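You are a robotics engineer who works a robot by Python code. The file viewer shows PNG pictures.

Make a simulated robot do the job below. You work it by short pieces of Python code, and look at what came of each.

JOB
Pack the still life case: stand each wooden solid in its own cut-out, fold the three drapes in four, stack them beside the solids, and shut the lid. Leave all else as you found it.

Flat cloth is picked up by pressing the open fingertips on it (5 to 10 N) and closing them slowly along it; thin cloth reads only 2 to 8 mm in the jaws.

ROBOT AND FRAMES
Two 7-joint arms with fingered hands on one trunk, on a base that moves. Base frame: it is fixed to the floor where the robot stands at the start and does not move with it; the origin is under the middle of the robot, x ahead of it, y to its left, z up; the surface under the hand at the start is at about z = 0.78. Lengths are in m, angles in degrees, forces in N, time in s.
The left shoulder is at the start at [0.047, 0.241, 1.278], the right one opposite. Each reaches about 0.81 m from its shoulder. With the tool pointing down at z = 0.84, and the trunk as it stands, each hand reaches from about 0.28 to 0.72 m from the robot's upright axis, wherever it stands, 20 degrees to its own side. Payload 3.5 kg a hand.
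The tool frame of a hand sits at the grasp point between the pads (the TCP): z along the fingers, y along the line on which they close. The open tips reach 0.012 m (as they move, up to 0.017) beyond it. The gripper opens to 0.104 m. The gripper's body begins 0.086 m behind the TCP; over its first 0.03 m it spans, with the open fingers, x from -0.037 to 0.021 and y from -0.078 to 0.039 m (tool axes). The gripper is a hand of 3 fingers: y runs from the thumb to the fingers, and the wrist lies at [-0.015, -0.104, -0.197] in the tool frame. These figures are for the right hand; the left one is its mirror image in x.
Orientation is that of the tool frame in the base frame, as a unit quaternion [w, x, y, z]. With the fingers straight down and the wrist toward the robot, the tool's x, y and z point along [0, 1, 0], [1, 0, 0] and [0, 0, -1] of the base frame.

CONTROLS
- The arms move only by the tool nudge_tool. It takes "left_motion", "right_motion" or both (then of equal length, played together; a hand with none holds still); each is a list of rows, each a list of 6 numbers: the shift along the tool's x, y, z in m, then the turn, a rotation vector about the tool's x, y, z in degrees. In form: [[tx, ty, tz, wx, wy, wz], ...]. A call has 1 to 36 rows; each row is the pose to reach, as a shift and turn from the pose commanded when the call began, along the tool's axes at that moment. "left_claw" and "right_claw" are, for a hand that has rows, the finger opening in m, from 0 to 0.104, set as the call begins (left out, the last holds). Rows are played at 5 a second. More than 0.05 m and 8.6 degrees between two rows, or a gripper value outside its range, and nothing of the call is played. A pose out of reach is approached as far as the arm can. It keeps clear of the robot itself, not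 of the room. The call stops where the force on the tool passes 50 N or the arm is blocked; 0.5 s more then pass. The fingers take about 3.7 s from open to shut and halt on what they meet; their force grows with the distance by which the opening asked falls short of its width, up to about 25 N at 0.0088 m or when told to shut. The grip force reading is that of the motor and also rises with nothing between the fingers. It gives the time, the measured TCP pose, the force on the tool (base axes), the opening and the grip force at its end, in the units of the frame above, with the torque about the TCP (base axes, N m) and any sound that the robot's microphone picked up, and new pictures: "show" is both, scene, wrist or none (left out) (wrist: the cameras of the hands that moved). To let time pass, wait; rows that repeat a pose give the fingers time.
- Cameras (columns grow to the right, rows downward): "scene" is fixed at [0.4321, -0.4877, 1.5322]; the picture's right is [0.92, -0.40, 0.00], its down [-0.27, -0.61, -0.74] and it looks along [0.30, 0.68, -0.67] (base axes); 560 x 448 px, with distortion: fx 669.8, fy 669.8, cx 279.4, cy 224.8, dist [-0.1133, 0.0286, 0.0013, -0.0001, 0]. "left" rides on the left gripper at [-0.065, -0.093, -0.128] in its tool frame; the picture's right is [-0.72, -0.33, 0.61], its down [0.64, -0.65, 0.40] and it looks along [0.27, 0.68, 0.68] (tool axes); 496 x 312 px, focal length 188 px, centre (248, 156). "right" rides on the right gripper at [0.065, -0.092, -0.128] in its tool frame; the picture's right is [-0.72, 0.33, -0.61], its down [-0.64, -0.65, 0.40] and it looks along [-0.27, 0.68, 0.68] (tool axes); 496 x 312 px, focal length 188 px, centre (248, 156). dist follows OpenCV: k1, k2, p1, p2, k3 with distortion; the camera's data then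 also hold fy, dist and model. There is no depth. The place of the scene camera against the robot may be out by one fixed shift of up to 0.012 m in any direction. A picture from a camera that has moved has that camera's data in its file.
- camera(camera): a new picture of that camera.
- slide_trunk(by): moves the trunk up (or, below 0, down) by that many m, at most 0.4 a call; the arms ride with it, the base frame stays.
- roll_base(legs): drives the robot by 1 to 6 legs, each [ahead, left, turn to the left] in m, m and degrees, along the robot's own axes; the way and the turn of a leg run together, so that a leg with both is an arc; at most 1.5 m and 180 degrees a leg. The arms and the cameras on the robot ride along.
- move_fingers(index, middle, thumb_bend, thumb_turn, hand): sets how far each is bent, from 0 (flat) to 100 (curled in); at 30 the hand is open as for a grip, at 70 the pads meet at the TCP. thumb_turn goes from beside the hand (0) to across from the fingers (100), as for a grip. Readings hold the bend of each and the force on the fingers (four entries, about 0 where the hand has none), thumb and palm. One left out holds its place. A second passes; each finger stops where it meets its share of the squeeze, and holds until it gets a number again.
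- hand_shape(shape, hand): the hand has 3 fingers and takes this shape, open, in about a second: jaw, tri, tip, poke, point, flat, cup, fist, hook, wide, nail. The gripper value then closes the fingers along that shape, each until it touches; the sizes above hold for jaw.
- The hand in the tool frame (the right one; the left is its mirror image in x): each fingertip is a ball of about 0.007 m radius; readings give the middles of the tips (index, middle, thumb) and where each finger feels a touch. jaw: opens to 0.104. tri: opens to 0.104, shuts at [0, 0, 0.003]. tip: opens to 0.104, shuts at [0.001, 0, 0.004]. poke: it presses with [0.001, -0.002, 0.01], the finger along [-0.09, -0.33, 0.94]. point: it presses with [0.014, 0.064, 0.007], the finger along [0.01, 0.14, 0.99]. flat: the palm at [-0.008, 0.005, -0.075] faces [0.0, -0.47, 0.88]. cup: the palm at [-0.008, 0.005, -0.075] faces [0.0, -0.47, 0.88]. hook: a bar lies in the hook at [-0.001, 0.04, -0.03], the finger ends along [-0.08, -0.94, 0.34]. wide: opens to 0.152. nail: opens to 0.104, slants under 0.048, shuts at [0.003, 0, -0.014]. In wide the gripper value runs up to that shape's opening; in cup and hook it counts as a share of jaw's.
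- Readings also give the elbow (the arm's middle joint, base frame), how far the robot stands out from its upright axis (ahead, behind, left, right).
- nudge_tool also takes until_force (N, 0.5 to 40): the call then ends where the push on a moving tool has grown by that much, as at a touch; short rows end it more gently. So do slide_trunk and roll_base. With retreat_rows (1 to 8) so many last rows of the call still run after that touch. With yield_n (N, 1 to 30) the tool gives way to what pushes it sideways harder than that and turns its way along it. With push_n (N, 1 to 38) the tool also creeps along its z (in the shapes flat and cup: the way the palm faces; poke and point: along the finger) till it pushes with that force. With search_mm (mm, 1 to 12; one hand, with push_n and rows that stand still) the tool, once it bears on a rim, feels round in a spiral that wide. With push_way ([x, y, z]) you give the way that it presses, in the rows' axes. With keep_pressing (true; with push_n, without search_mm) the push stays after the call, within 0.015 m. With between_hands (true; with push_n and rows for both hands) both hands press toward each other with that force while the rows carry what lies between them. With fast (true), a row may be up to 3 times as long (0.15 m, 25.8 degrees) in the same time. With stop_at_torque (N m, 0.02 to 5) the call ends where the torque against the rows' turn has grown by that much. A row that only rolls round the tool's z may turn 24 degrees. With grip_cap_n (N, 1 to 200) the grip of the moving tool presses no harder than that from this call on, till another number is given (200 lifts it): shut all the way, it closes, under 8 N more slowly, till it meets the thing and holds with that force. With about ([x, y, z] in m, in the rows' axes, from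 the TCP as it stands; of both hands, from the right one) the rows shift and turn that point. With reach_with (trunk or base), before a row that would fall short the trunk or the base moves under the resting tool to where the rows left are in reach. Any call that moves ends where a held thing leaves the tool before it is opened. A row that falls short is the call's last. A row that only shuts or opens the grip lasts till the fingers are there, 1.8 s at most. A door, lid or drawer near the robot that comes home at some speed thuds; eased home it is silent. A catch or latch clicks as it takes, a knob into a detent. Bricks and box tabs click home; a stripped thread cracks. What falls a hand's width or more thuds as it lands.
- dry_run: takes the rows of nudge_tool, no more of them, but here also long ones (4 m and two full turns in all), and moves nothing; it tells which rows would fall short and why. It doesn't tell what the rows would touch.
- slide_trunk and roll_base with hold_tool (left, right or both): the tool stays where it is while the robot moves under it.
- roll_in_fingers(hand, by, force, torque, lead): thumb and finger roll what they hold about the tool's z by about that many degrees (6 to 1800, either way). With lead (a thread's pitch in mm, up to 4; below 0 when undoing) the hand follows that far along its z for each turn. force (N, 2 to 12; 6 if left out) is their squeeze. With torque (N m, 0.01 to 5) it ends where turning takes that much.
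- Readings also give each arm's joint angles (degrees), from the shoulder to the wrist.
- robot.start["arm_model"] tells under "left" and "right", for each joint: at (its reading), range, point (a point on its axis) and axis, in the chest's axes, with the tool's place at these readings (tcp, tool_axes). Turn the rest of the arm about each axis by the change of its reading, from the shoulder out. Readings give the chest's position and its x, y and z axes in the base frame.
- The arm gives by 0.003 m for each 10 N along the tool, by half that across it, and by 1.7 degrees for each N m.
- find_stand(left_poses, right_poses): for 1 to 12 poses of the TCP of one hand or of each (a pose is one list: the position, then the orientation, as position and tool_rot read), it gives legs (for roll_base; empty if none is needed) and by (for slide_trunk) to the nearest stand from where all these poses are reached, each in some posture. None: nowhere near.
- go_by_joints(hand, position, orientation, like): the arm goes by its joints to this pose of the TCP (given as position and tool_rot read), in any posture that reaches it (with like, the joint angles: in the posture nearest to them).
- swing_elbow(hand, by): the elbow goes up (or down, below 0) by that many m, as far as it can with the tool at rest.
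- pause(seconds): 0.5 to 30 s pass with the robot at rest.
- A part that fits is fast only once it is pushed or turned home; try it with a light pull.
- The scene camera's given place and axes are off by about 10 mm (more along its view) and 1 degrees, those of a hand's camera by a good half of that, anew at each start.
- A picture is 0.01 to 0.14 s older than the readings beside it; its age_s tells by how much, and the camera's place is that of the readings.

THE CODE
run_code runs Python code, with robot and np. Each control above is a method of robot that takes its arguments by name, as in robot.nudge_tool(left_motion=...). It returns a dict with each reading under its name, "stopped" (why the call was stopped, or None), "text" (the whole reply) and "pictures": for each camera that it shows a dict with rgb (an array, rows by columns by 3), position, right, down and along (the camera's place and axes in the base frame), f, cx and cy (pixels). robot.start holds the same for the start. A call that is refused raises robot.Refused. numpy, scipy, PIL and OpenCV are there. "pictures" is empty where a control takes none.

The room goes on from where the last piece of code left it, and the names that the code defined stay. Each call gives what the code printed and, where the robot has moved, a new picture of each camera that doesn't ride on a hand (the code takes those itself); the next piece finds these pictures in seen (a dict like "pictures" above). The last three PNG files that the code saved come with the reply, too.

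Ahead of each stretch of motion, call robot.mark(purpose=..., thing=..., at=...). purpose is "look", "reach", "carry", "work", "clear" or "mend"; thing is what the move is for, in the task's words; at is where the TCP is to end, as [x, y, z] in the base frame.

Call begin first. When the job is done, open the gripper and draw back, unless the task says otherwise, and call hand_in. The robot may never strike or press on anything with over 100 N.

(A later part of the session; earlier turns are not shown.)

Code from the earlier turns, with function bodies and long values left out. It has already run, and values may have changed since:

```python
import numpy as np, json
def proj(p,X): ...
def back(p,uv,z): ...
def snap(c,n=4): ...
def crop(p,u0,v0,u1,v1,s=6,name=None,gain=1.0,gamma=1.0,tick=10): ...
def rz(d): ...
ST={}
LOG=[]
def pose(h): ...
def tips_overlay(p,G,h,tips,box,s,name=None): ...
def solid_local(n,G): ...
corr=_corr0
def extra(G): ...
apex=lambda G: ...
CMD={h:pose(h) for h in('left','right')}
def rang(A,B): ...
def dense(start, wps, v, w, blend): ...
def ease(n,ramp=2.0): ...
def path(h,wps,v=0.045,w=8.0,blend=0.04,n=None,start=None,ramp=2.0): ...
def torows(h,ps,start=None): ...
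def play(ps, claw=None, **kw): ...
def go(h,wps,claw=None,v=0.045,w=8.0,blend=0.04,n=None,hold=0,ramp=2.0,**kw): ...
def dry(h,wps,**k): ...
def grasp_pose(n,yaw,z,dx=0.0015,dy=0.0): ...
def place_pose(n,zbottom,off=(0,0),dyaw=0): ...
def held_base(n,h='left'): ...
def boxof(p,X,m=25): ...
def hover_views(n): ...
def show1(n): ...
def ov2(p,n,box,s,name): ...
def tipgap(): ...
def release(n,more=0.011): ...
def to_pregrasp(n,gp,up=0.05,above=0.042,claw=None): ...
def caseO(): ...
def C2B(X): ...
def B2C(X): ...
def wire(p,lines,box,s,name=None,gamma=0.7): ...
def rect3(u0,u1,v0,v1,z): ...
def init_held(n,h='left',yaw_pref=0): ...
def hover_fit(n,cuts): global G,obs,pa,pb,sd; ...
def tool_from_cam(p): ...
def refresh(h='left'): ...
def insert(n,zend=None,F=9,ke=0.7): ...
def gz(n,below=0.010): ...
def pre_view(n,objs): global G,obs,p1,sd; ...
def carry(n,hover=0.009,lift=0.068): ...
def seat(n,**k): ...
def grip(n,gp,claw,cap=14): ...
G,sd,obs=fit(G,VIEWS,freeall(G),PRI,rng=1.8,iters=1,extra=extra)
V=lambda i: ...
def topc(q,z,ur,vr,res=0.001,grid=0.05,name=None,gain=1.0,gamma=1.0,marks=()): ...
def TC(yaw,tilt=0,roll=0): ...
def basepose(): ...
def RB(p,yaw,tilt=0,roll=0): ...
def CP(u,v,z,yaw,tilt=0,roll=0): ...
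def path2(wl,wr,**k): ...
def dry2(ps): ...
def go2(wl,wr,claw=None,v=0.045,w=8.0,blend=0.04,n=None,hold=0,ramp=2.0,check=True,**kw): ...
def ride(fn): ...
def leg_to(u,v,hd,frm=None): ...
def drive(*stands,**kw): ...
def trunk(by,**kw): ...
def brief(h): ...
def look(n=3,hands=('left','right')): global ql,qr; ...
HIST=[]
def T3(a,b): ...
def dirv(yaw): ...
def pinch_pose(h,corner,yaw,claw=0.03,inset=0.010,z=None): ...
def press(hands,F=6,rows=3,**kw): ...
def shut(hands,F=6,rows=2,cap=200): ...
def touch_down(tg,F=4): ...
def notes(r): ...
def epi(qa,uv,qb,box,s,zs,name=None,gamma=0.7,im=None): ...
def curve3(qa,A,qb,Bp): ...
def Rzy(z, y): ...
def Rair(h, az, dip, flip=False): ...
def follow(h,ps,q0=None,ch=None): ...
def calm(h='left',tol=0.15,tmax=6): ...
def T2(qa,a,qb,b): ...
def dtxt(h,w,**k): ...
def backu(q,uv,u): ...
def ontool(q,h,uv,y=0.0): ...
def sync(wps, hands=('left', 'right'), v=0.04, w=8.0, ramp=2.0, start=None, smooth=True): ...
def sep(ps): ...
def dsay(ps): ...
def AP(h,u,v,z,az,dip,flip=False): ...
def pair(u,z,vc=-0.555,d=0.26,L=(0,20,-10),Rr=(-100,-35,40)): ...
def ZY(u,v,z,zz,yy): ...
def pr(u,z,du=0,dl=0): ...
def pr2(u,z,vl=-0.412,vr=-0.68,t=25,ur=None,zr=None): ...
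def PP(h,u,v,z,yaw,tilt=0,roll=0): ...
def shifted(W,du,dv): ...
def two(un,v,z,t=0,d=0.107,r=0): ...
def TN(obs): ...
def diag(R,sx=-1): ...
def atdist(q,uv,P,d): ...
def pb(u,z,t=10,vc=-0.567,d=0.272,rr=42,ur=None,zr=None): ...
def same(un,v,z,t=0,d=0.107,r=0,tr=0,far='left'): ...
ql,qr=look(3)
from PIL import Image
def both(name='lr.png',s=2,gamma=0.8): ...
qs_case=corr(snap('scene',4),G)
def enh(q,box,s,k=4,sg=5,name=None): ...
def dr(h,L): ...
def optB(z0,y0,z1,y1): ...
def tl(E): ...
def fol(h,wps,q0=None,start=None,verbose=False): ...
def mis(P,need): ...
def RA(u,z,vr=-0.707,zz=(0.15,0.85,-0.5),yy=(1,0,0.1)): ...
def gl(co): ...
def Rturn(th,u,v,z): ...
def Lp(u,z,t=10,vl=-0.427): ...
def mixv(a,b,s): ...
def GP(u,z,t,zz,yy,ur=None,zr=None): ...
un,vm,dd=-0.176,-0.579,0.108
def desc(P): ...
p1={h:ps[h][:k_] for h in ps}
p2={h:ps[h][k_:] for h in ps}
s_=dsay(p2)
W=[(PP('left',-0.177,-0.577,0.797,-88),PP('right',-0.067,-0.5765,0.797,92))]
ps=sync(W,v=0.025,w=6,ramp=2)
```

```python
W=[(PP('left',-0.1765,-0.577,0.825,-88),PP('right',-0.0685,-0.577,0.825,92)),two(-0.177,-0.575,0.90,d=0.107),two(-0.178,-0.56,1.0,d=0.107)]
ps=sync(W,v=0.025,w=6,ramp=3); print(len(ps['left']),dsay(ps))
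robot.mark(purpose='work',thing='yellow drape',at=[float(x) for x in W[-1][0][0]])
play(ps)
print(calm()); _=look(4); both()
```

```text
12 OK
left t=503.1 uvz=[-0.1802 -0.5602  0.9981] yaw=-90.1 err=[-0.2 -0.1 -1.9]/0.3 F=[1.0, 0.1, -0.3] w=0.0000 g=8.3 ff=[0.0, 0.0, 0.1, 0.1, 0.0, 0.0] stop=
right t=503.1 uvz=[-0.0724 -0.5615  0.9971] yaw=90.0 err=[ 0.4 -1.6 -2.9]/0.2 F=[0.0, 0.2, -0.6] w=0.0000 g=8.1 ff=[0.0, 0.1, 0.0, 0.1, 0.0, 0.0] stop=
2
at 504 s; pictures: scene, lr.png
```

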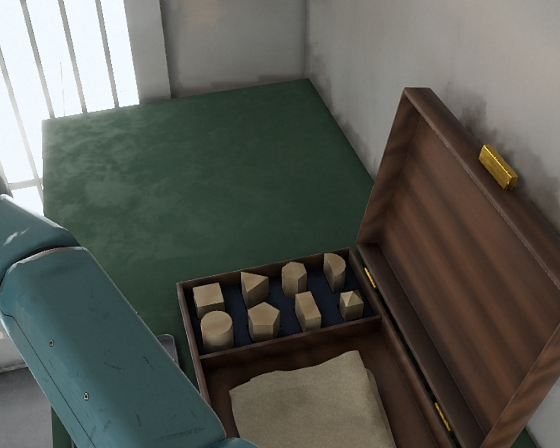

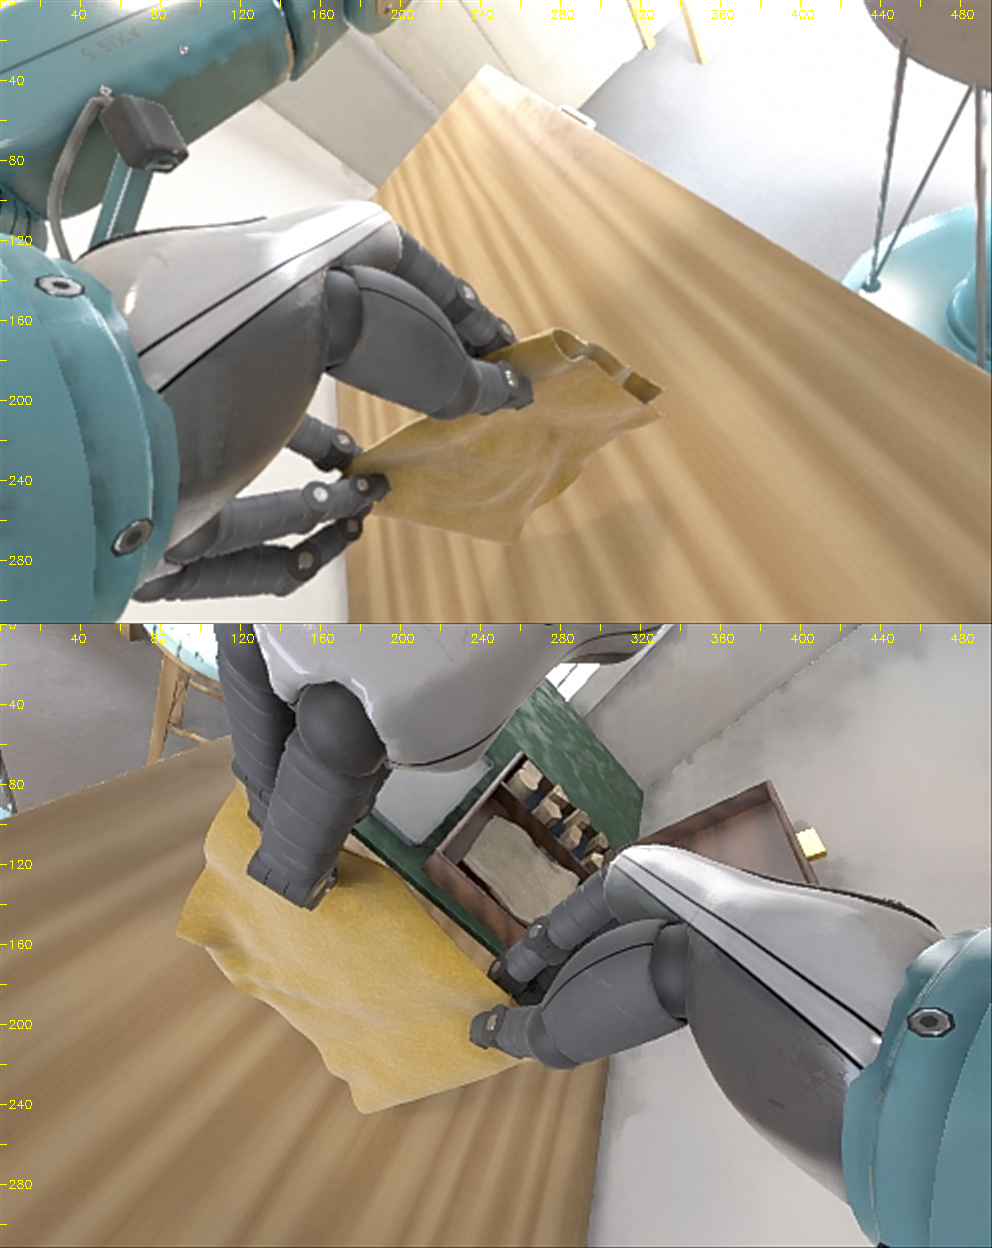

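```python
robot.mark(purpose='carry',thing='yellow drape',at=[float(x) for x in C2B([-0.066,-0.249,0.825])])
drive((-0.576,-0.163,0))
brief('left');brief('right')
print(calm()); _=look(4); both()
qs=corr(snap('scene',3),G)
a=topc(qs_case,0.805,(-0.16,0.16),(-0.34,0.08),res=0.0006,name='t.png',gamma=0.7)
```

```text
base [-0.58  -0.168] 0.5 chest [0.1239, 0.0093, 1.1612] t 506.5 None
left t=506.5 uvz=[-0.1074 -0.1598  0.998 ] yaw=-89.7 err=[-0.2 -0.1 -1.9]/0.3 F=[0.9, 0.2, -0.1] w=0.0000 g=7.8 ff=[0.1, 0.0, 0.1, 0.1, 0.0, 0.1] stop=
right t=506.5 uvz=[ 0.0006 -0.1601  0.9969] yaw=90.4 err=[ 0.4 -1.6 -2.9]/0.2 F=[-0.1, 0.4, -0.4] w=0.0000 g=7.5 ff=[0.0, 0.0, 0.0, 0.0, 0.0, 0.0] stop=
5
at 508 s; pictures: scene, lr.png, t.png
```

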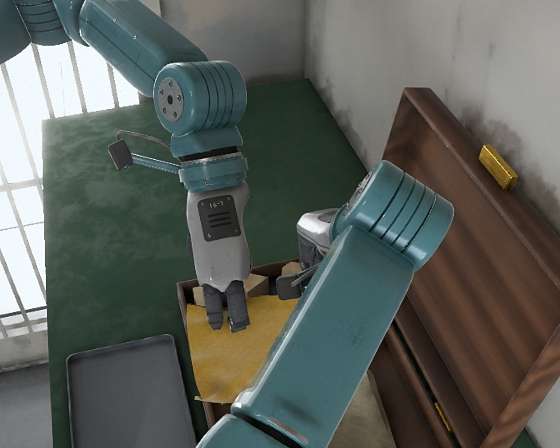

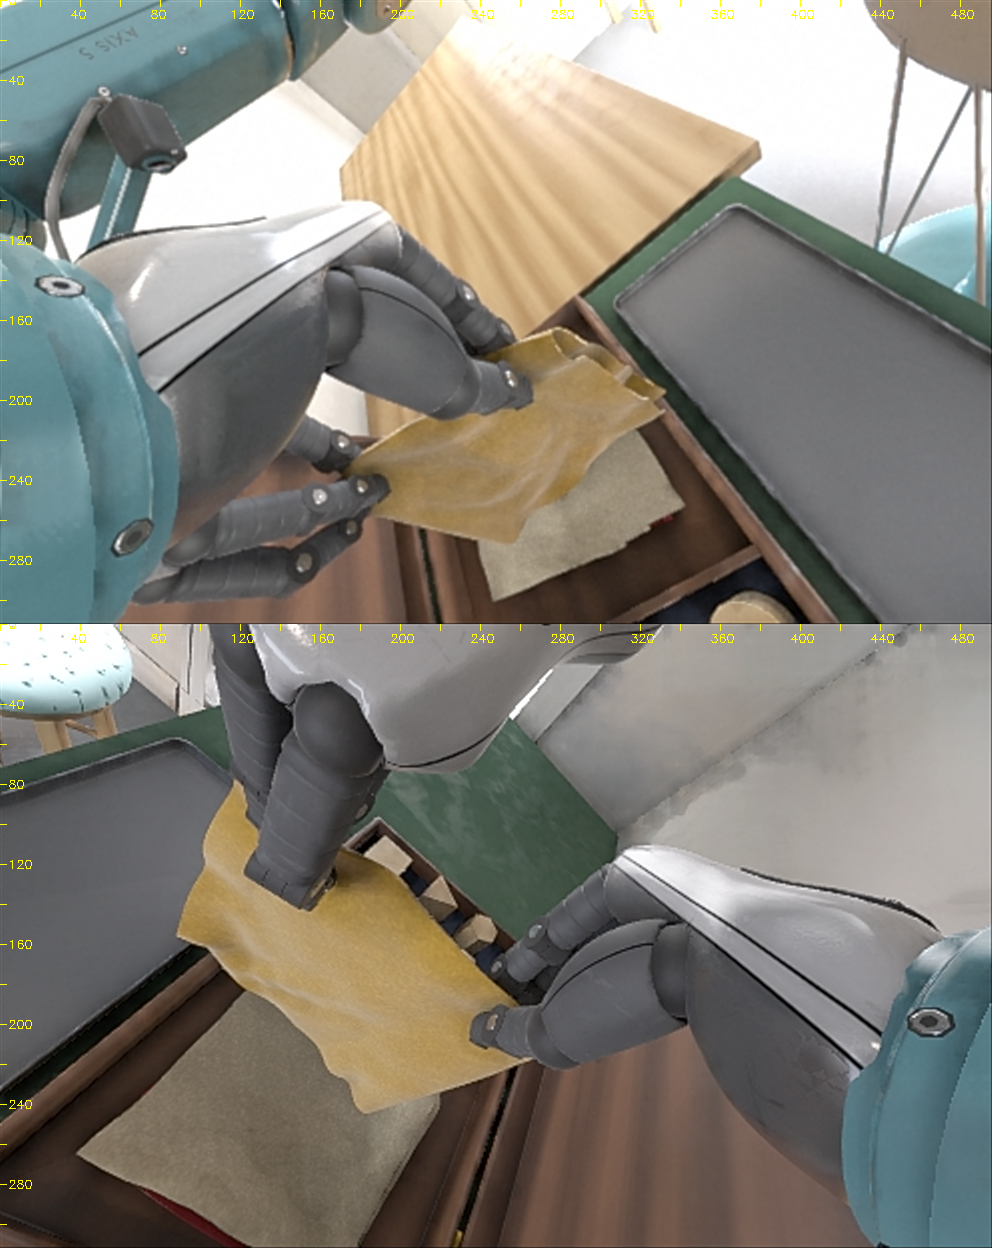

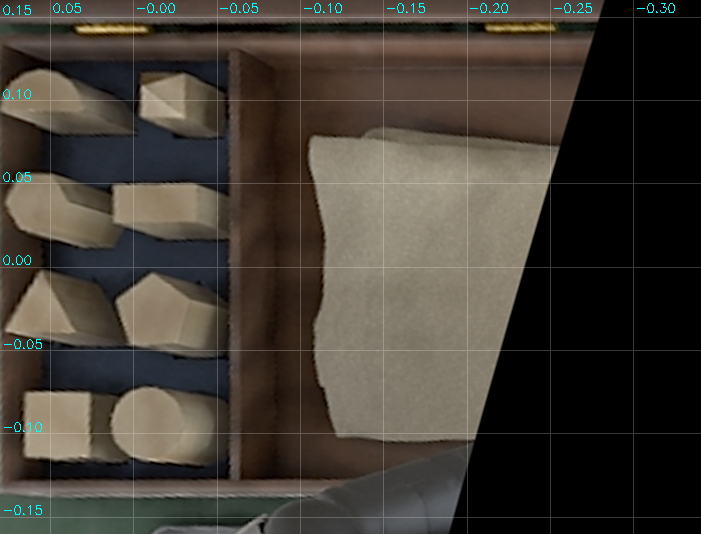

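```python
print('beige far-left',T3((247,300),(219,238)),T2(qs_case,(358,351),ql,(247,300)))
print('beige near-left',T2(qs_case,(230,390),ql,(342,253)))
print('yellow bottom far',T3((257,271),(184,244)),'near',T3((332,195),(88,155)))
un=-0.066
def LAY(v,z,t=0): return two(un,v,z,t=t,d=0.107,r=8)
W=[two(-0.082,-0.128,0.995,d=0.107,r=4),LAY(-0.108,0.975),LAY(-0.11,0.948),LAY(-0.134,0.925),LAY(-0.20,0.868,-5),LAY(-0.247,0.826,-10)]
ps=sync(W,v=0.02,w=6,ramp=2); print(len(ps['left']),dsay(ps))
for h in('left','right'):
    print(h,desc(W[-1][0 if h=='left' else 1]))
print([(l['clock'],B2C(np.array(l['left_position'])).round(3).tolist(),l['left_contact_force'],l['right_contact_force']) for l in LOG if l.get('clock') and 383<l['clock']<402 and 'left_position' in l])
```

```text
beige far-left (array([ 0.1001, -0.1256,  0.7731]), array([ 2. , -2.6,  2.8, -0.2])) ([0.0747, -0.1159, 0.8147], [-0.2, 0.3, -0.2, 0.2])
beige near-left ([-0.0987, -0.109, 0.7855], [-0.6, 0.3, -0.5, 0.3])
yellow bottom far (array([ 0.0502, -0.1625,  0.7728]), array([ 4. , -6.6,  8.1, -1.2])) near (array([-0.1477, -0.1638,  0.8524]), array([ 0.2, -0.4,  0.7,  0.2]))
17 OK
left ([-0.068, -0.247, 0.826], [0.14, 0.17, -0.98], [-0.0, -0.98, -0.17])
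right ([0.039, -0.247, 0.826], [0.14, 0.17, -0.98], [0.0, 0.98, 0.17])
[(384.6, [-0.116, -0.158, 0.997], [0.1, 0.3, -0.2], [0.5, 0.4, 0.1]), (390.3, [-0.069, -0.249, 0.812], [1.2, 1.1, 0.3], [0.0, 0.9, 1.8]), (394.7, [-0.115, -0.19, 0.932], [0.7, -0.2, 0.0], [0.5, 0.2, 0.3]), (398.8, [0.001, 0.436, 0.857], [1.1, 0.5, 0.0], [-0.1, 0.1, 0.7]), (400.3, [0.004, 0.445, 0.802], [0.5, 0.4, 0.4], [0.0, 0.3, 0.9]), (401.2, [0.003, 0.445, 0.796], [0.9, 0.4, -0.1], [0.0, 0.1, 0.9])]
at 508 s; pictures: scene
```

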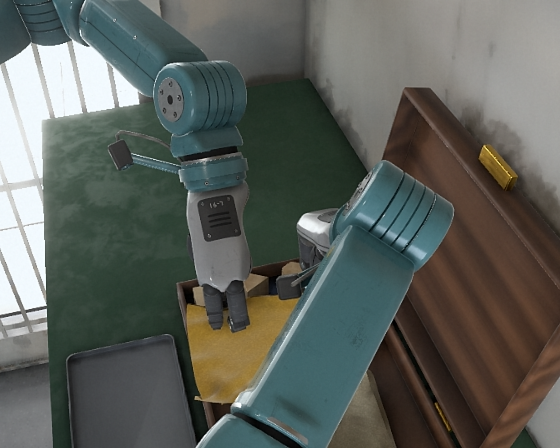

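```python
W=[two(-0.082,-0.128,0.995,d=0.107,r=4),LAY(-0.108,0.973),LAY(-0.11,0.944),LAY(-0.134,0.921),LAY(-0.20,0.864,-5),LAY(-0.247,0.821,-10)]
ps=sync(W,v=0.018,w=6,ramp=2); print(len(ps['left']),dsay(ps))
robot.mark(purpose='carry',thing='yellow drape',at=[float(x) for x in W[-1][0][0]])
play(ps)
print(calm()); _=look(4); both()
a=topc(ql,0.802,(-0.16,0.16),(-0.34,-0.02),res=0.0006,gamma=0.8); b=topc(qr,0.802,(-0.16,0.16),(-0.34,-0.02),res=0.0006,gamma=0.8)
Image.fromarray(np.hstack([a,b])).save('t.png')
```

```text
19 OK
left t=513.1 uvz=[-0.0682 -0.2477  0.8192] yaw=-90.2 err=[-0.3 -0.7 -1.5]/0.5 F=[1.4, 0.4, -0.2] w=0.0000 g=8.0 ff=[0.0, 0.1, 0.0, 0.0, 0.0, 0.0] stop=
right t=513.1 uvz=[ 0.0399 -0.2474  0.818 ] yaw=90.1 err=[ 0.8 -0.5 -2.7]/0.2 F=[-0.2, 1.0, 1.1] w=0.0000 g=7.7 ff=[0.0, 0.1, 0.0, 0.1, 0.0, 0.0] stop=
-1
at 518 s; pictures: scene, lr.png, t.png
```

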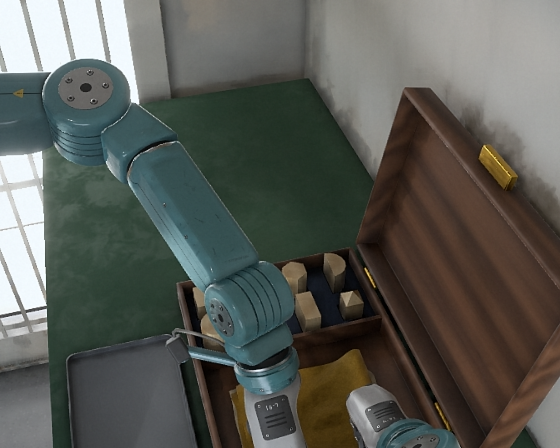

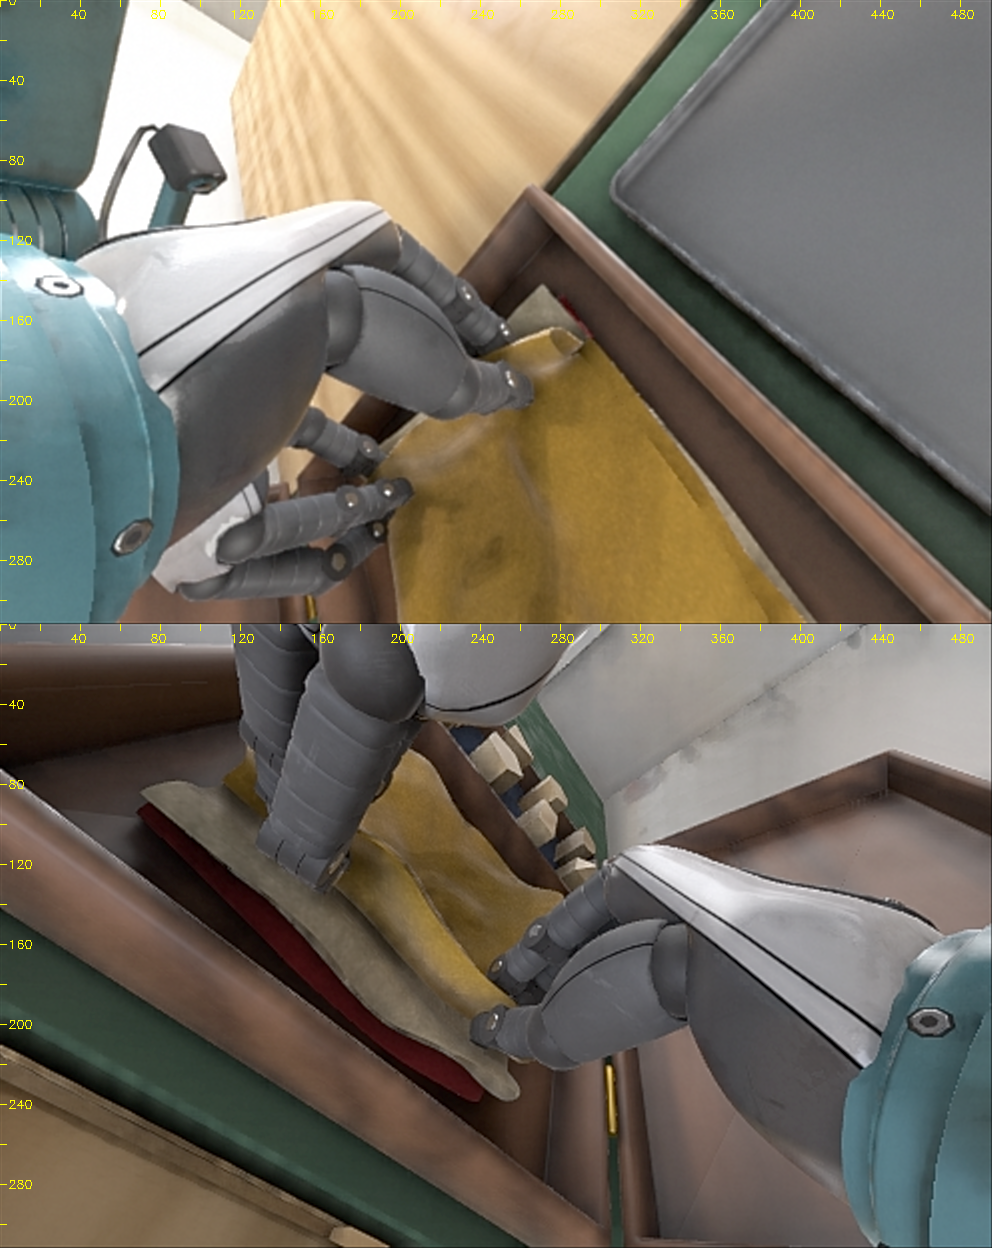

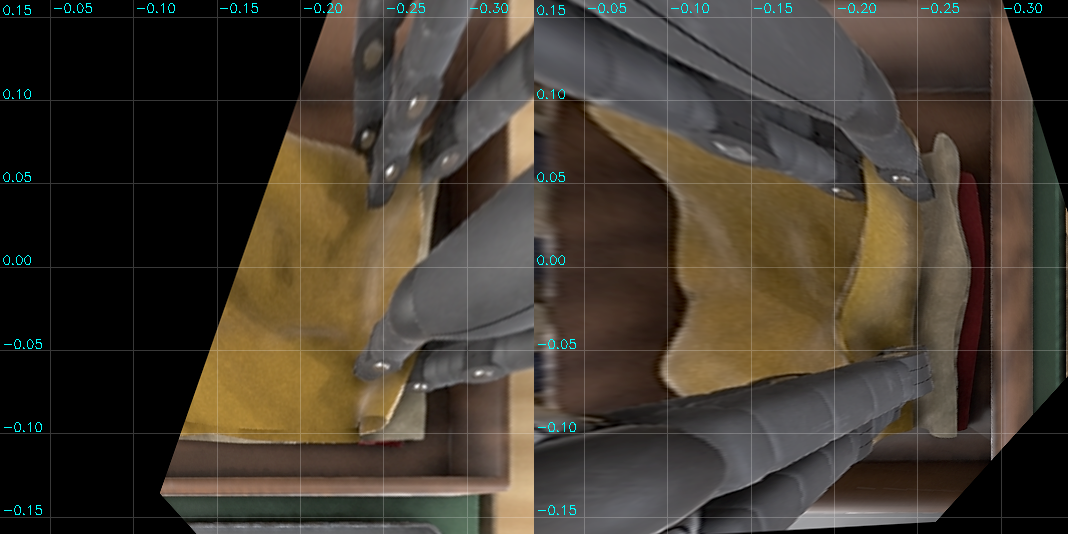

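```python
z0=0.821
W=[LAY(-0.254,z0+0.007,-10),LAY(-0.270,z0+0.017,-10),LAY(-0.272,z0+0.045,-8),two(-0.075,-0.245,0.93,d=0.115,r=8)]
ps=sync(W,v=0.02,w=6,ramp=2.0)
ps={h:[CMD[h]]*3+ps[h] for h in ps}; print(len(ps['left']),dsay(ps))
robot.mark(purpose='clear',thing='yellow drape',at=[float(x) for x in W[-1][0][0]])
play(ps,{'left':0.02,'right':0.02})
print(calm()); _=look(4); both()
a=topc(ql,0.805,(-0.16,0.16),(-0.34,-0.02),res=0.0006,gamma=0.8); b=topc(qr,0.805,(-0.16,0.16),(-0.34,-0.02),res=0.0006,gamma=0.8)
Image.fromarray(np.hstack([a,b])).save('t.png')
```

```text
12 OK
left t=525.4 uvz=[-0.0777 -0.2462  0.9283] yaw=-90.0 err=[-0.9 -1.1 -1.4]/0.4 F=[0.4, -0.4, -0.2] w=0.0216 g=0.1 ff=[0.0, 0.0, 0.0, 0.0, 0.1, 0.0] stop=
right t=525.4 uvz=[ 0.0384 -0.246   0.9264] yaw=89.9 err=[ 0.3 -1.  -3.3]/0.3 F=[-0.1, 0.1, 0.4] w=0.0186 g=0.1 ff=[0.1, 0.1, 0.0, 0.0, 0.0, 0.0] stop=
0
at 525 s; pictures: scene, lr.png, t.png
```

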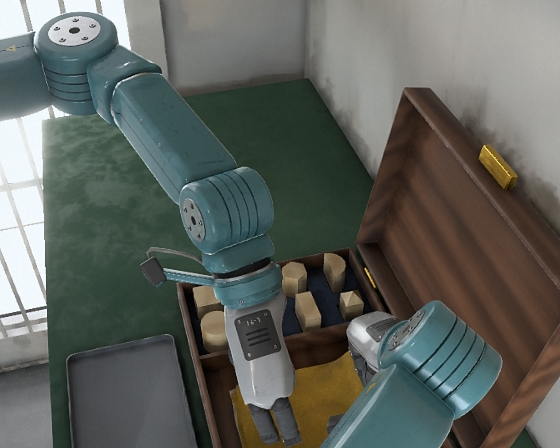

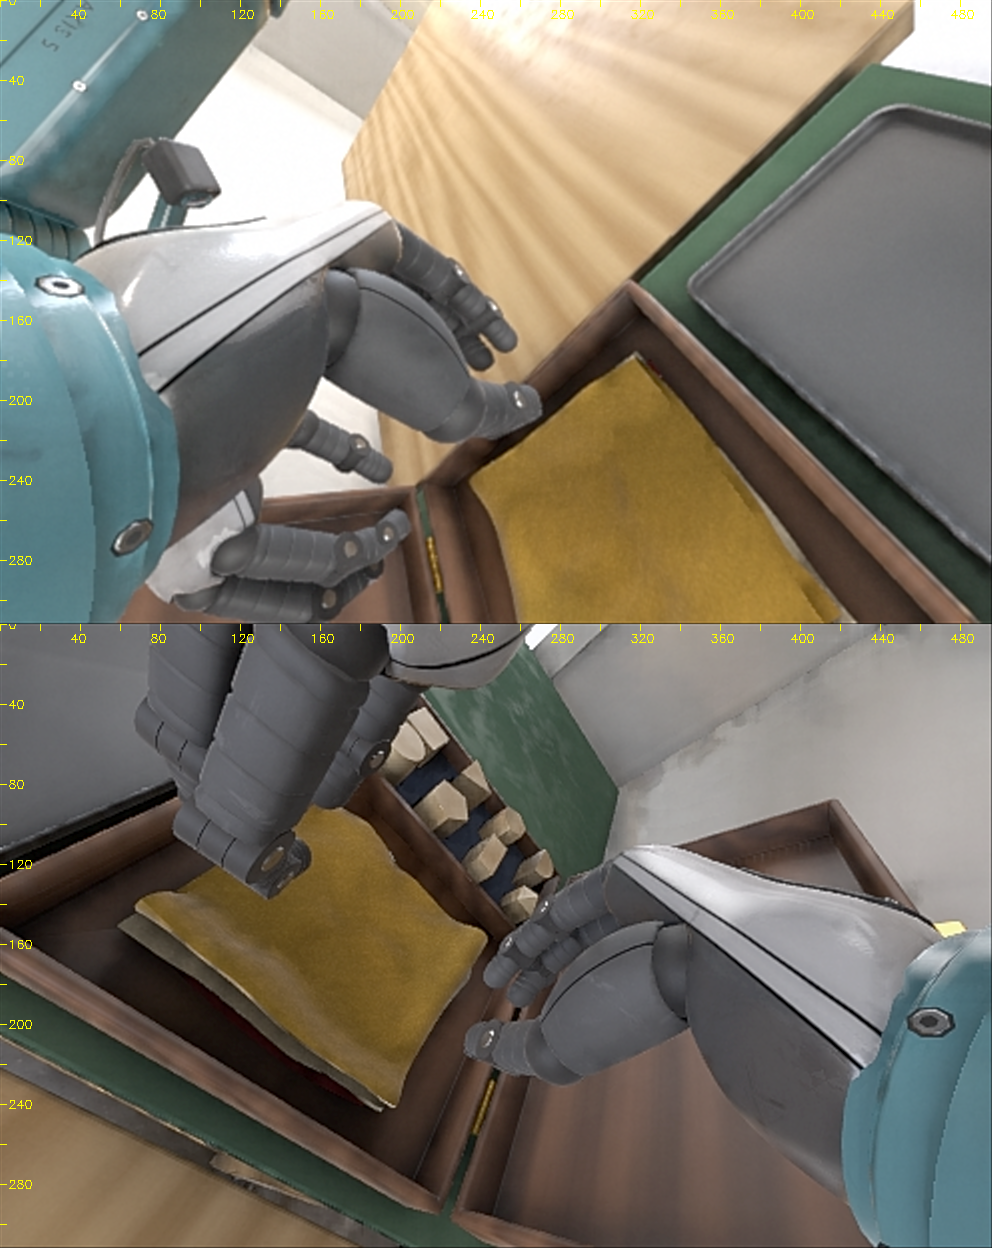

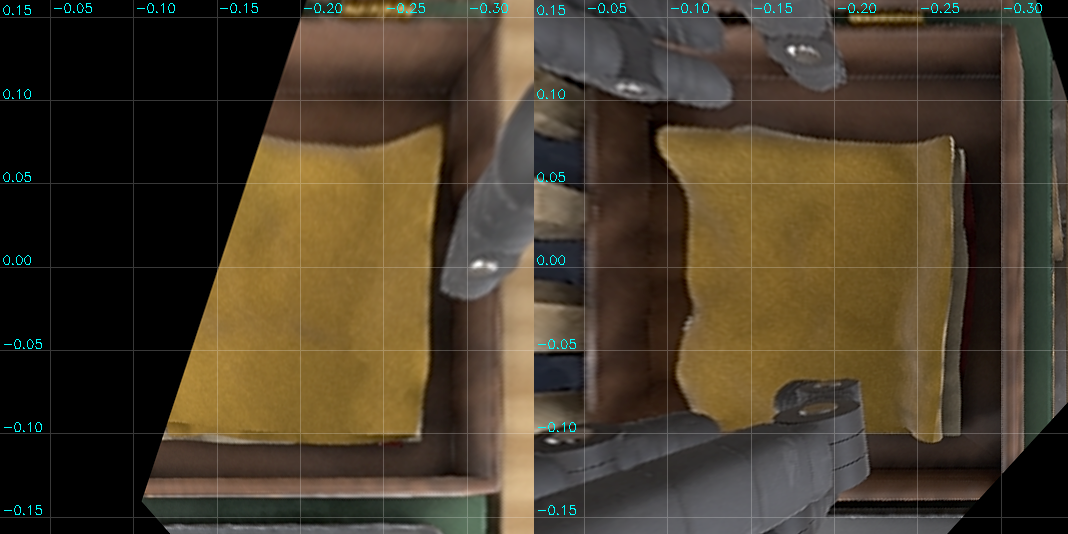

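```python
X0=C2B([0.215,-0.12,1.09]); cand=[]
for i,H in enumerate(HIST):
    for h,q in H.items():
        d=X0-np.array(q['position'])
        if d@np.array(q['along'])<0.05: continue
        uv=proj(q,X0)
        if 25<uv[0]<471 and 22<uv[1]<290:
            sub=q['rgb'][int(uv[1])-20:int(uv[1])+20,int(uv[0])-22:int(uv[0])+22].astype(int)
            ny=((sub[...,0]>150)&(sub[...,1]>130)&(sub[...,0]-sub[...,2]>60)).sum()
            cand.append((round(float(np.linalg.norm(d)),3),i,h,uv.round().tolist(),B2C(np.array(q['position'])).round(2).tolist(),int(ny)))
cand.sort()
for c_ in cand[:30]: print(c_)
crop(qs_case,460,130,540,205,12,'a.png',gamma=0.8);
```

```text
(0.317, 101, 'right', [464.0, 257.0], [-0.07, -0.26, 1.13], 0)
(0.327, 67, 'right', [468.0, 261.0], [-0.08, -0.26, 1.13], 0)
(0.331, 37, 'right', [470.0, 265.0], [-0.09, -0.25, 1.13], 0)
(0.493, 55, 'left', [224.0, 197.0], [-0.25, -0.04, 1.25], 0)
(0.495, 79, 'left', [233.0, 195.0], [-0.24, -0.02, 1.26], 0)
(0.495, 80, 'left', [233.0, 195.0], [-0.24, -0.02, 1.26], 0)
(0.495, 81, 'left', [233.0, 195.0], [-0.24, -0.02, 1.26], 0)
(0.503, 72, 'left', [431.0, 75.0], [-0.23, 0.05, 1.24], 442)
(0.557, 49, 'left', [332.0, 138.0], [-0.26, 0.12, 1.25], 172)
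(0.557, 50, 'left', [332.0, 138.0], [-0.26, 0.12, 1.25], 172)
(0.557, 51, 'left', [332.0, 138.0], [-0.26, 0.12, 1.25], 171)
(0.557, 52, 'left', [332.0, 138.0], [-0.26, 0.12, 1.25], 171)
(0.557, 53, 'left', [332.0, 138.0], [-0.26, 0.12, 1.25], 168)
(0.557, 54, 'left', [332.0, 138.0], [-0.26, 0.12, 1.25], 167)
(0.62, 95, 'left', [78.0, 117.0], [-0.28, -0.46, 0.94], 73)
(0.645, 36, 'right', [430.0, 117.0], [-0.17, -0.64, 1.09], 7)
(0.645, 66, 'right', [410.0, 120.0], [-0.16, -0.64, 1.13], 9)
(0.647, 100, 'right', [404.0, 112.0], [-0.14, -0.66, 1.13], 8)
(0.653, 94, 'left', [140.0, 159.0], [-0.31, -0.47, 1.26], 0)
(0.657, 32, 'left', [96.0, 108.0], [-0.33, -0.44, 0.91], 100)
(0.657, 62, 'left', [74.0, 110.0], [-0.31, -0.48, 0.94], 128)
(0.662, 29, 'left', [141.0, 152.0], [-0.33, -0.46, 1.25], 0)
(0.663, 30, 'left', [138.0, 149.0], [-0.34, -0.46, 1.23], 0)
(0.668, 61, 'left', [139.0, 150.0], [-0.34, -0.47, 1.24], 0)
(0.672, 96, 'left', [77.0, 100.0], [-0.32, -0.46, 0.88], 91)
(0.679, 16, 'right', [151.0, 56.0], [-0.31, -0.51, 1.28], 136)
(0.679, 17, 'right', [151.0, 56.0], [-0.31, -0.51, 1.28], 133)
(0.679, 18, 'right', [151.0, 56.0], [-0.31, -0.51, 1.28], 139)
(0.679, 19, 'right', [151.0, 56.0], [-0.31, -0.51, 1.28], 136)
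(0.688, 97, 'left', [94.0, 109.0], [-0.37, -0.46, 0.96], 121)
at 525 s; pictures: a.png
```

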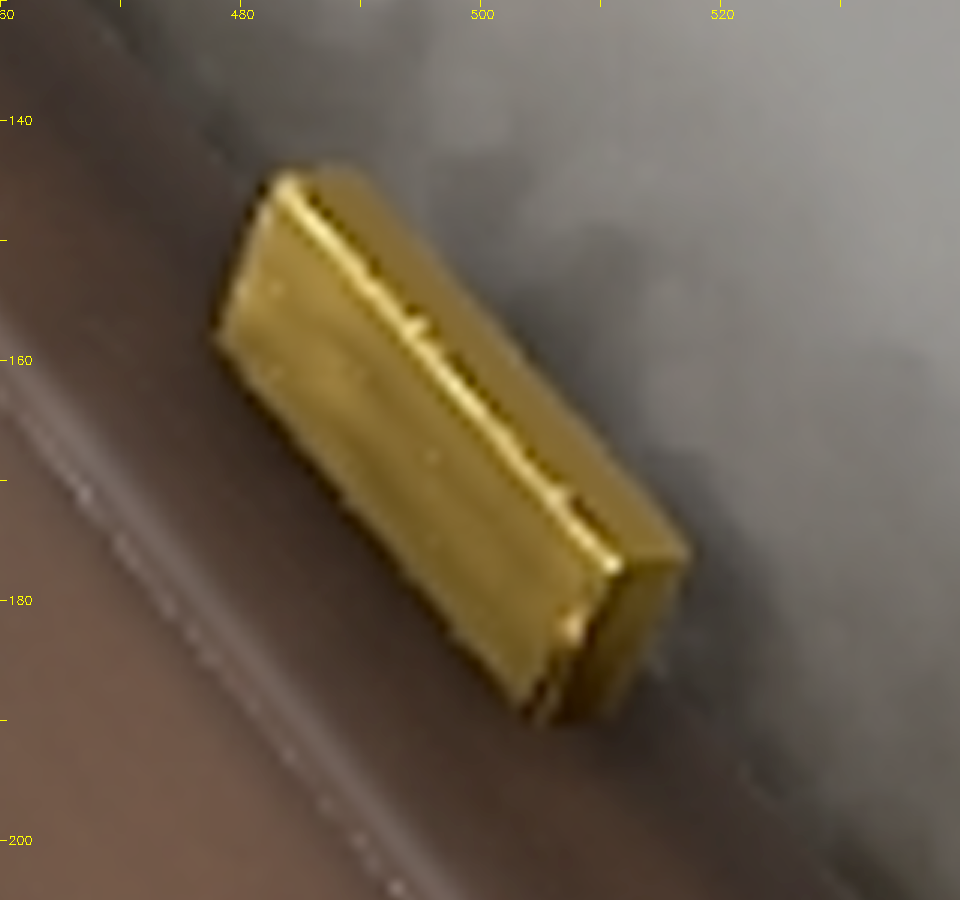

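```python
views=[(72,'left'),(49,'left'),(95,'left'),(16,'right'),(100,'right'),(len(HIST)-9,'right')]
ims=[]
for i,h in views:
    q=HIST[i][h]; uv=proj(q,X0).round().astype(int); print(i,h,uv)
    ims.append(crop(q,uv[0]-25,uv[1]-22,uv[0]+25,uv[1]+22,8,None,gamma=1.0,tick=5))
Image.fromarray(np.vstack([np.hstack(ims[:3]),np.hstack(ims[3:])])).save('a.png')
crop(qs_case,330,70,560,448,3,'b.png',gamma=0.7);
crop(HIST[72]['left'],280,0,496,312,3,'c.png',gamma=0.9);
```

```text
72 left [431  75]
49 left [332 138]
95 left [ 78 117]
16 right [151  56]
100 right [404 112]
95 right [191  57]
at 525 s; pictures: a.png, b.png, c.png
```

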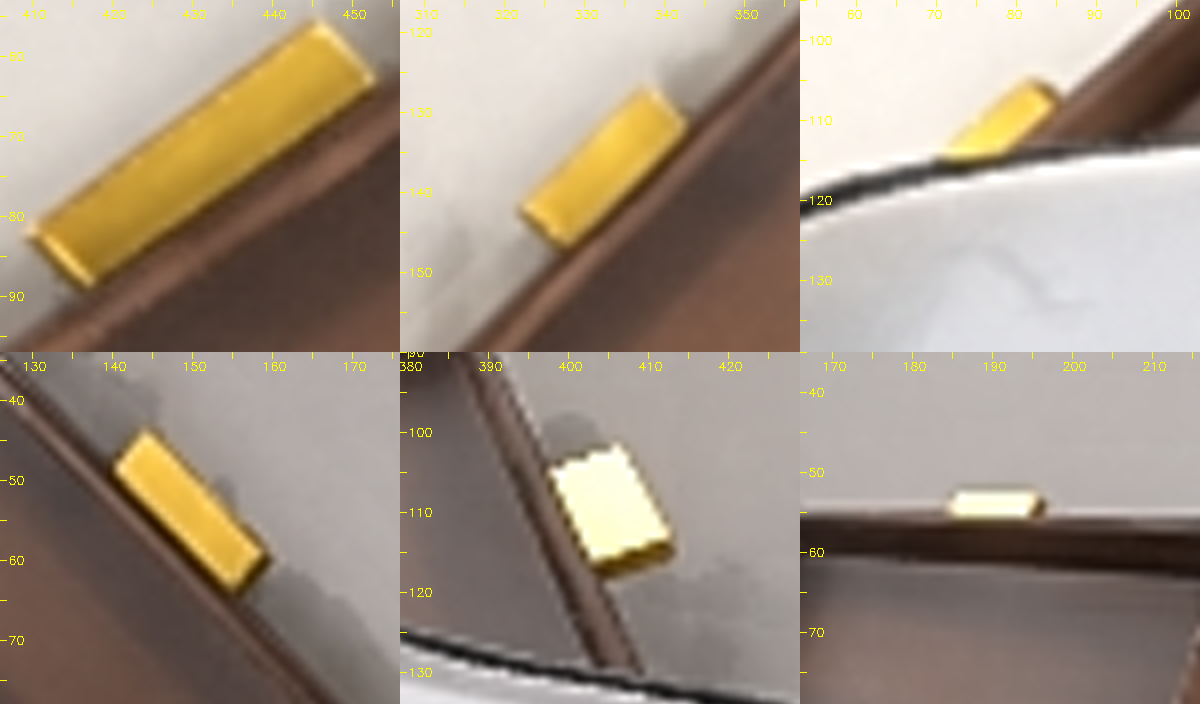

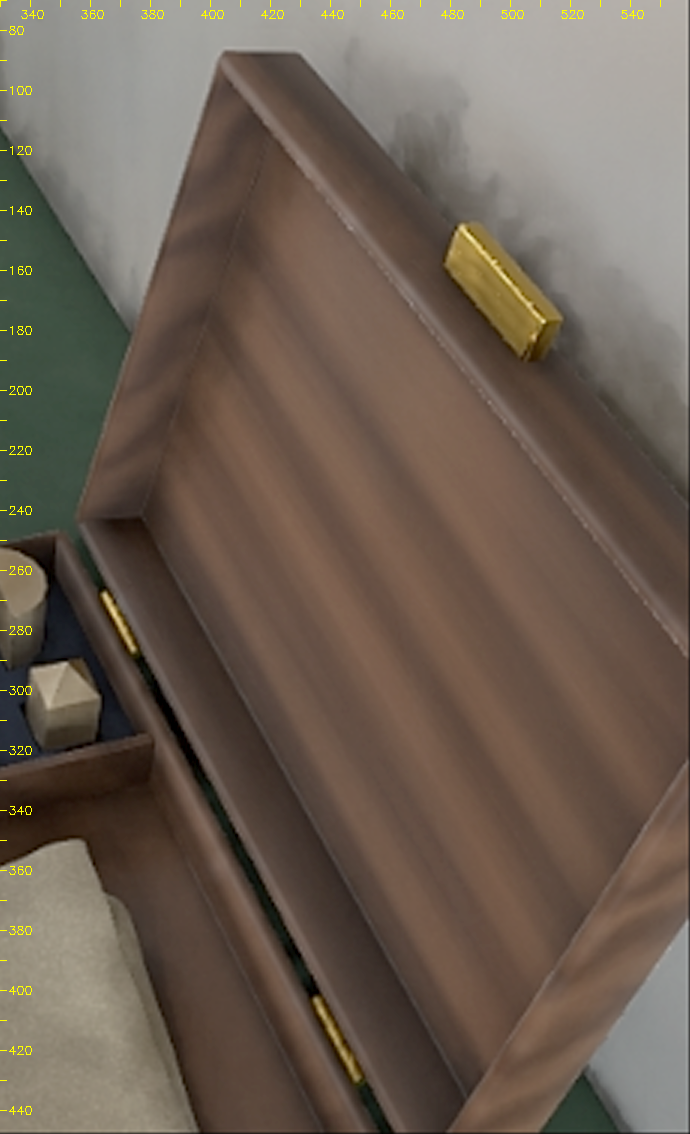

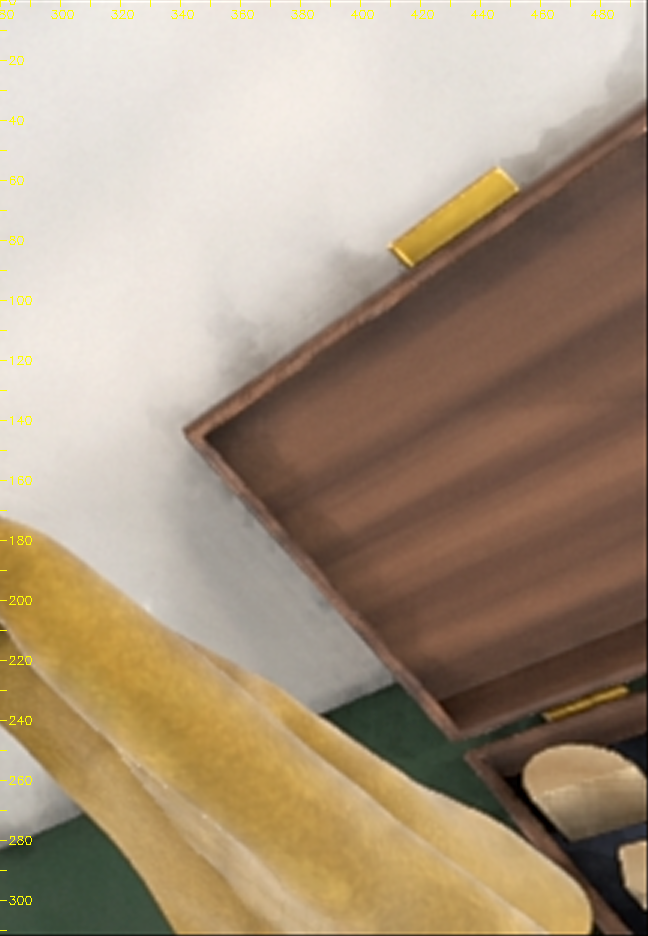

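```python
S=qs_case; H72=HIST[72]['left'];H49=HIST[49]['left'];H16=HIST[16]['right'];H100=HIST[100]['right']
print('tab top-left inner',TN([(S,(483.5,144.5)),(H72,(409.5,82)),(H49,(322,142)),(H16,(144.3,43.5)),(H100,(406.5,101.3))]))
print('tab top-right inner',TN([(S,(511,177)),(H72,(446.5,55.5)),(H49,(338.5,126.5)),(H16,(158.7,59)),(H100,(412.7,113))]))
print('tab base-left inner',TN([(S,(478,158.5)),(H72,(417.5,89)),(H49,(327.5,147.3)),(H16,(140,48.5)),(H100,(397.5,104.5))]))
print('tab base-right inner',TN([(S,(504.5,190.5)),(H72,(453,62.5)),(H49,(343,131.5)),(H16,(154.5,64.3)),(H100,(403,116.5))]))
print('lid top-left rim',TN([(S,(403.5,88)),(H72,(341,143.5))]))
print('lid bottom-left rim',TN([(S,(356,242.5)),(H72,(432,247))]))
print('case far-left rim',TN([(S,(349,247)),(H72,(434.5,251.5))]))
print('hinge L end',TN([(S,(364.5,267)),(H72,(461.5,239.5))]),'R end',TN([(S,(374.5,287.5)),(H72,(489,229.5))]))
def backv(q,uv,v):
    a=B2C(back(q,uv,q['position'][2]-0.1)); o=B2C(np.array(q['position'])); d=a-o
    return (o+d*(v-o[1])/d[1]).round(4)
print([backv(S,uv,0.070) for uv in [(403.5,87),(430,87.5),(356,242.5),(349,247)]])
print([backv(S,uv,-0.15) for uv in [(511,177),(517.5,176),(504.5,190.5),(510.5,190)]])
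```

```text
tab top-left inner ([0.2091, -0.0889, 1.1041], np.float64(0.6))
tab top-right inner ([0.2082, -0.1496, 1.1036], np.float64(0.5))
tab base-left inner ([0.2052, -0.0893, 1.0854], np.float64(1.1))
tab base-right inner ([0.2058, -0.1492, 1.0855], np.float64(0.9))
lid top-left rim ([0.1854, 0.069, 1.0897], np.float64(1.7))
lid bottom-left rim ([0.1405, 0.0699, 0.8229], np.float64(0.7))
case far-left rim ([0.1314, 0.0707, 0.8178], np.float64(0.8))
hinge L end ([0.1367, 0.0219, 0.8192], np.float64(0.2)) R end ([0.1356, -0.0209, 0.8205], np.float64(0.1))
[array([0.1856, 0.07  , 1.088 ]), array([0.224 , 0.07  , 1.0814]), array([0.1412, 0.07  , 0.8239]), array([0.1303, 0.07  , 0.8173])]
[array([ 0.2084, -0.15  ,  1.1044]), array([ 0.2163, -0.15  ,  1.104 ]), array([ 0.205 , -0.15  ,  1.0869]), array([ 0.2125, -0.15  ,  1.086 ])]
at 525 s; pictures: none, as the robot has not moved
```

```python
HU,HZ,TV=0.136,0.8195,-0.119
def lidpt(al,r,h,v=TV):
    a=np.radians(al); return np.array([HU-r*np.cos(a)+h*np.sin(a),v,HZ+r*np.sin(a)+h*np.cos(a)])
print(lidpt(100,0.284,0.026),lidpt(0,0.284,0.026))
def LIDP(al,dip,roll=0,r=0.2875,h=0.026,tipy=0.0):
    # the point (0,tipy,0.003) of the tool sits at (r,h) of the lid
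    Rm=TC(0,90-dip,roll); return (C2B(lidpt(al,r,h))-Rm@np.array([0,tipy,0.003]),Rm)
def asif(P,stand):
    o,hd=basepose(); o2=C2B([stand[0],stand[1],0]); o2[2]=0; D=rz(hd-(stand[2]+G['cyaw']))
    dz=np.array([0,0,stand[3] if len(stand)>3 else 0])
    return (o+D@(P[0]-o2)-dz,D@P[1])
def arc(d0,roll0=0,roll1=0): return [LIDP(al,dp,roll0+(roll1-roll0)*(100-al)/100) for al,dp in [(100,d0),(80,min(d0,72)),(60,58),(40,48),(20,42),(0,38)]]
via=CP(-0.02,-0.13,1.12,-30,25,-10)
for st in [(-0.58,-0.168,0.5),(-0.58,-0.168,-15),(-0.58,-0.168,-25),(-0.54,-0.15,-12),(-0.52,-0.13,0)]:
    for d0,ro in [(84,0),(84,-25),(70,-20)]:
        Ls_=[asif(P_,st) for P_ in [via]+arc(d0,ro,ro/2)]
        print(st,d0,ro,dr('left',Ls_)[:150].split(' / ')[0])
print(ST['stands out'],ST['chest position'],B2C(np.array(ST['chest position'])),ST['chest axes'])
```

```text
[ 0.21092108 -0.119       1.09467055] [-0.148  -0.119   0.8455]
(-0.58, -0.168, 0.5) 84 0 left hand would fall short: row 2 (row 2: the arm is stretched; short by 0.039 m and 7.0 degrees; another posture of the arm reaches the last pose; wi
(-0.58, -0.168, 0.5) 84 -25 left hand would fall short: row 2 (row 2: the arm is stretched; short by 0.026 m and 4.0 degrees; another posture of the arm reaches the last pose; wi
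(-0.58, -0.168, 0.5) 70 -20 every row is in reach
(-0.58, -0.168, -15) 84 0 left hand would fall short: row 5, 6, 7 (row 5: joint 4, 6 at its end (1 is at the shoulder); short by 0.012 m and 1.0 degrees; another posture of the
(-0.58, -0.168, -15) 84 -25 left hand would fall short: row 5, 6, 7 (row 5: joint 4 at its end (1 is at the shoulder); short by 0.046 m and 5.0 degrees; another posture of the ar
(-0.58, -0.168, -15) 70 -20 left hand would fall short: row 5, 6, 7 (row 5: joint 4 at its end (1 is at the shoulder); short by 0.045 m and 5.0 degrees; another posture of the ar
(-0.58, -0.168, -25) 84 0 left hand would fall short: row 5, 6, 7 (row 5: joint 4 at its end (1 is at the shoulder); short by 0.075 m and 9.0 degrees; another posture of the ar
(-0.58, -0.168, -25) 84 -25 left hand would fall short: row 5, 6, 7 (row 5: joint 4 at its end (1 is at the shoulder); short by 0.094 m and 11.0 degrees; another posture of the a
(-0.58, -0.168, -25) 70 -20 left hand would fall short: row 5, 6, 7 (row 5: joint 4 at its end (1 is at the shoulder); short by 0.093 m and 11.0 degrees; another posture of the a
(-0.54, -0.15, -12) 84 0 left hand would fall short: row 5, 6, 7 (row 5: joint 4, 6 at its end (1 is at the shoulder); short by 0.017 m and 2.0 degrees; the last pose is in re
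(-0.54, -0.15, -12) 84 -25 left hand would fall short: row 5, 6, 7 (row 5: joint 4 at its end (1 is at the shoulder); short by 0.066 m and 7.0 degrees; another posture of the ar
(-0.54, -0.15, -12) 70 -20 left hand would fall short: row 5, 6, 7 (row 5: joint 4 at its end (1 is at the shoulder); short by 0.062 m and 7.0 degrees; another posture of the ar
(-0.52, -0.13, 0) 84 0 left hand would fall short: row 6, 7 (row 6: the arm would meet the robot's body; short by 0.099 m and 6.0 degrees; the last pose is in reach with the
(-0.52, -0.13, 0) 84 -25 left hand would fall short: row 6, 7 (row 6: the arm would meet the robot's body; short by 0.071 m and 5.0 degrees; the last pose is in reach with the
(-0.52, -0.13, 0) 70 -20 left hand would fall short: row 6, 7 (row 6: the arm would meet the robot's body; short by 0.08 m and 6.0 degrees; the last pose is in reach with the 
[0.66, 0.24, 0.34, 0.4] [0.1237, 0.0094, 1.1618] [-0.52078503 -0.16470694  1.1618    ] [[0.9785, -0.123, -0.1655], [0.1247, 0.9922, 0.0], [0.1642, -0.0207, 0.9862]]
at 525 s; pictures: scene
```

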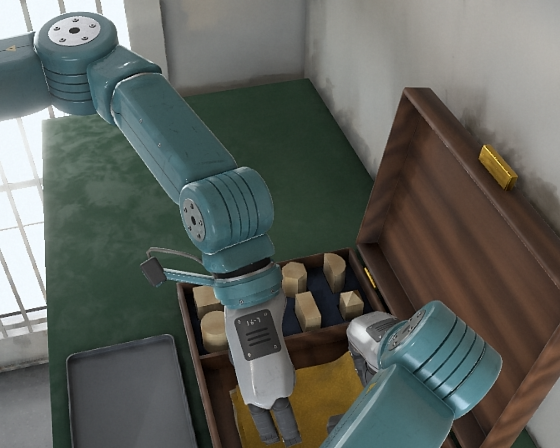

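```python
for ro in (-25,-35,-45):
    for d0 in (72,76,80,84):
        A0=arc(d0,ro,-10)
        pre=(A0[0][0]-0.04*A0[0][1][:,2],A0[0][1])
        print(ro,d0,dr('left',[CP(-0.02,-0.13,1.12,-30,25,-15),pre]+A0)[:120].split(' / ')[0])
```

```text
-25 72 every row is in reach
-25 76 every row is in reach
-25 80 left hand would fall short: row 2, 3 (row 2: the arm is stretched; short by 0.012 m and 2.0 degrees; another posture of 
-25 84 left hand would fall short: row 2, 3 (row 2: the arm is stretched; short by 0.026 m and 4.0 degrees; another posture of 
-35 72 every row is in reach
-35 76 every row is in reach
-35 80 left hand would fall short: row 2, 3 (row 2: the arm is stretched; short by 0.008 m and 1.0 degrees; another posture of 
-35 84 left hand would fall short: row 2, 3 (row 2: the arm is stretched; short by 0.021 m and 3.0 degrees; another posture of 
-45 72 every row is in reach
-45 76 every row is in reach
-45 80 left hand would fall short: row 2, 3 (row 2: the arm is stretched; short by 0.008 m and 1.0 degrees; another posture of 
-45 84 left hand would fall short: row 2, 3 (row 2: the arm is stretched; short by 0.019 m and 3.0 degrees; another posture of
at 525 s; pictures: scene
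```

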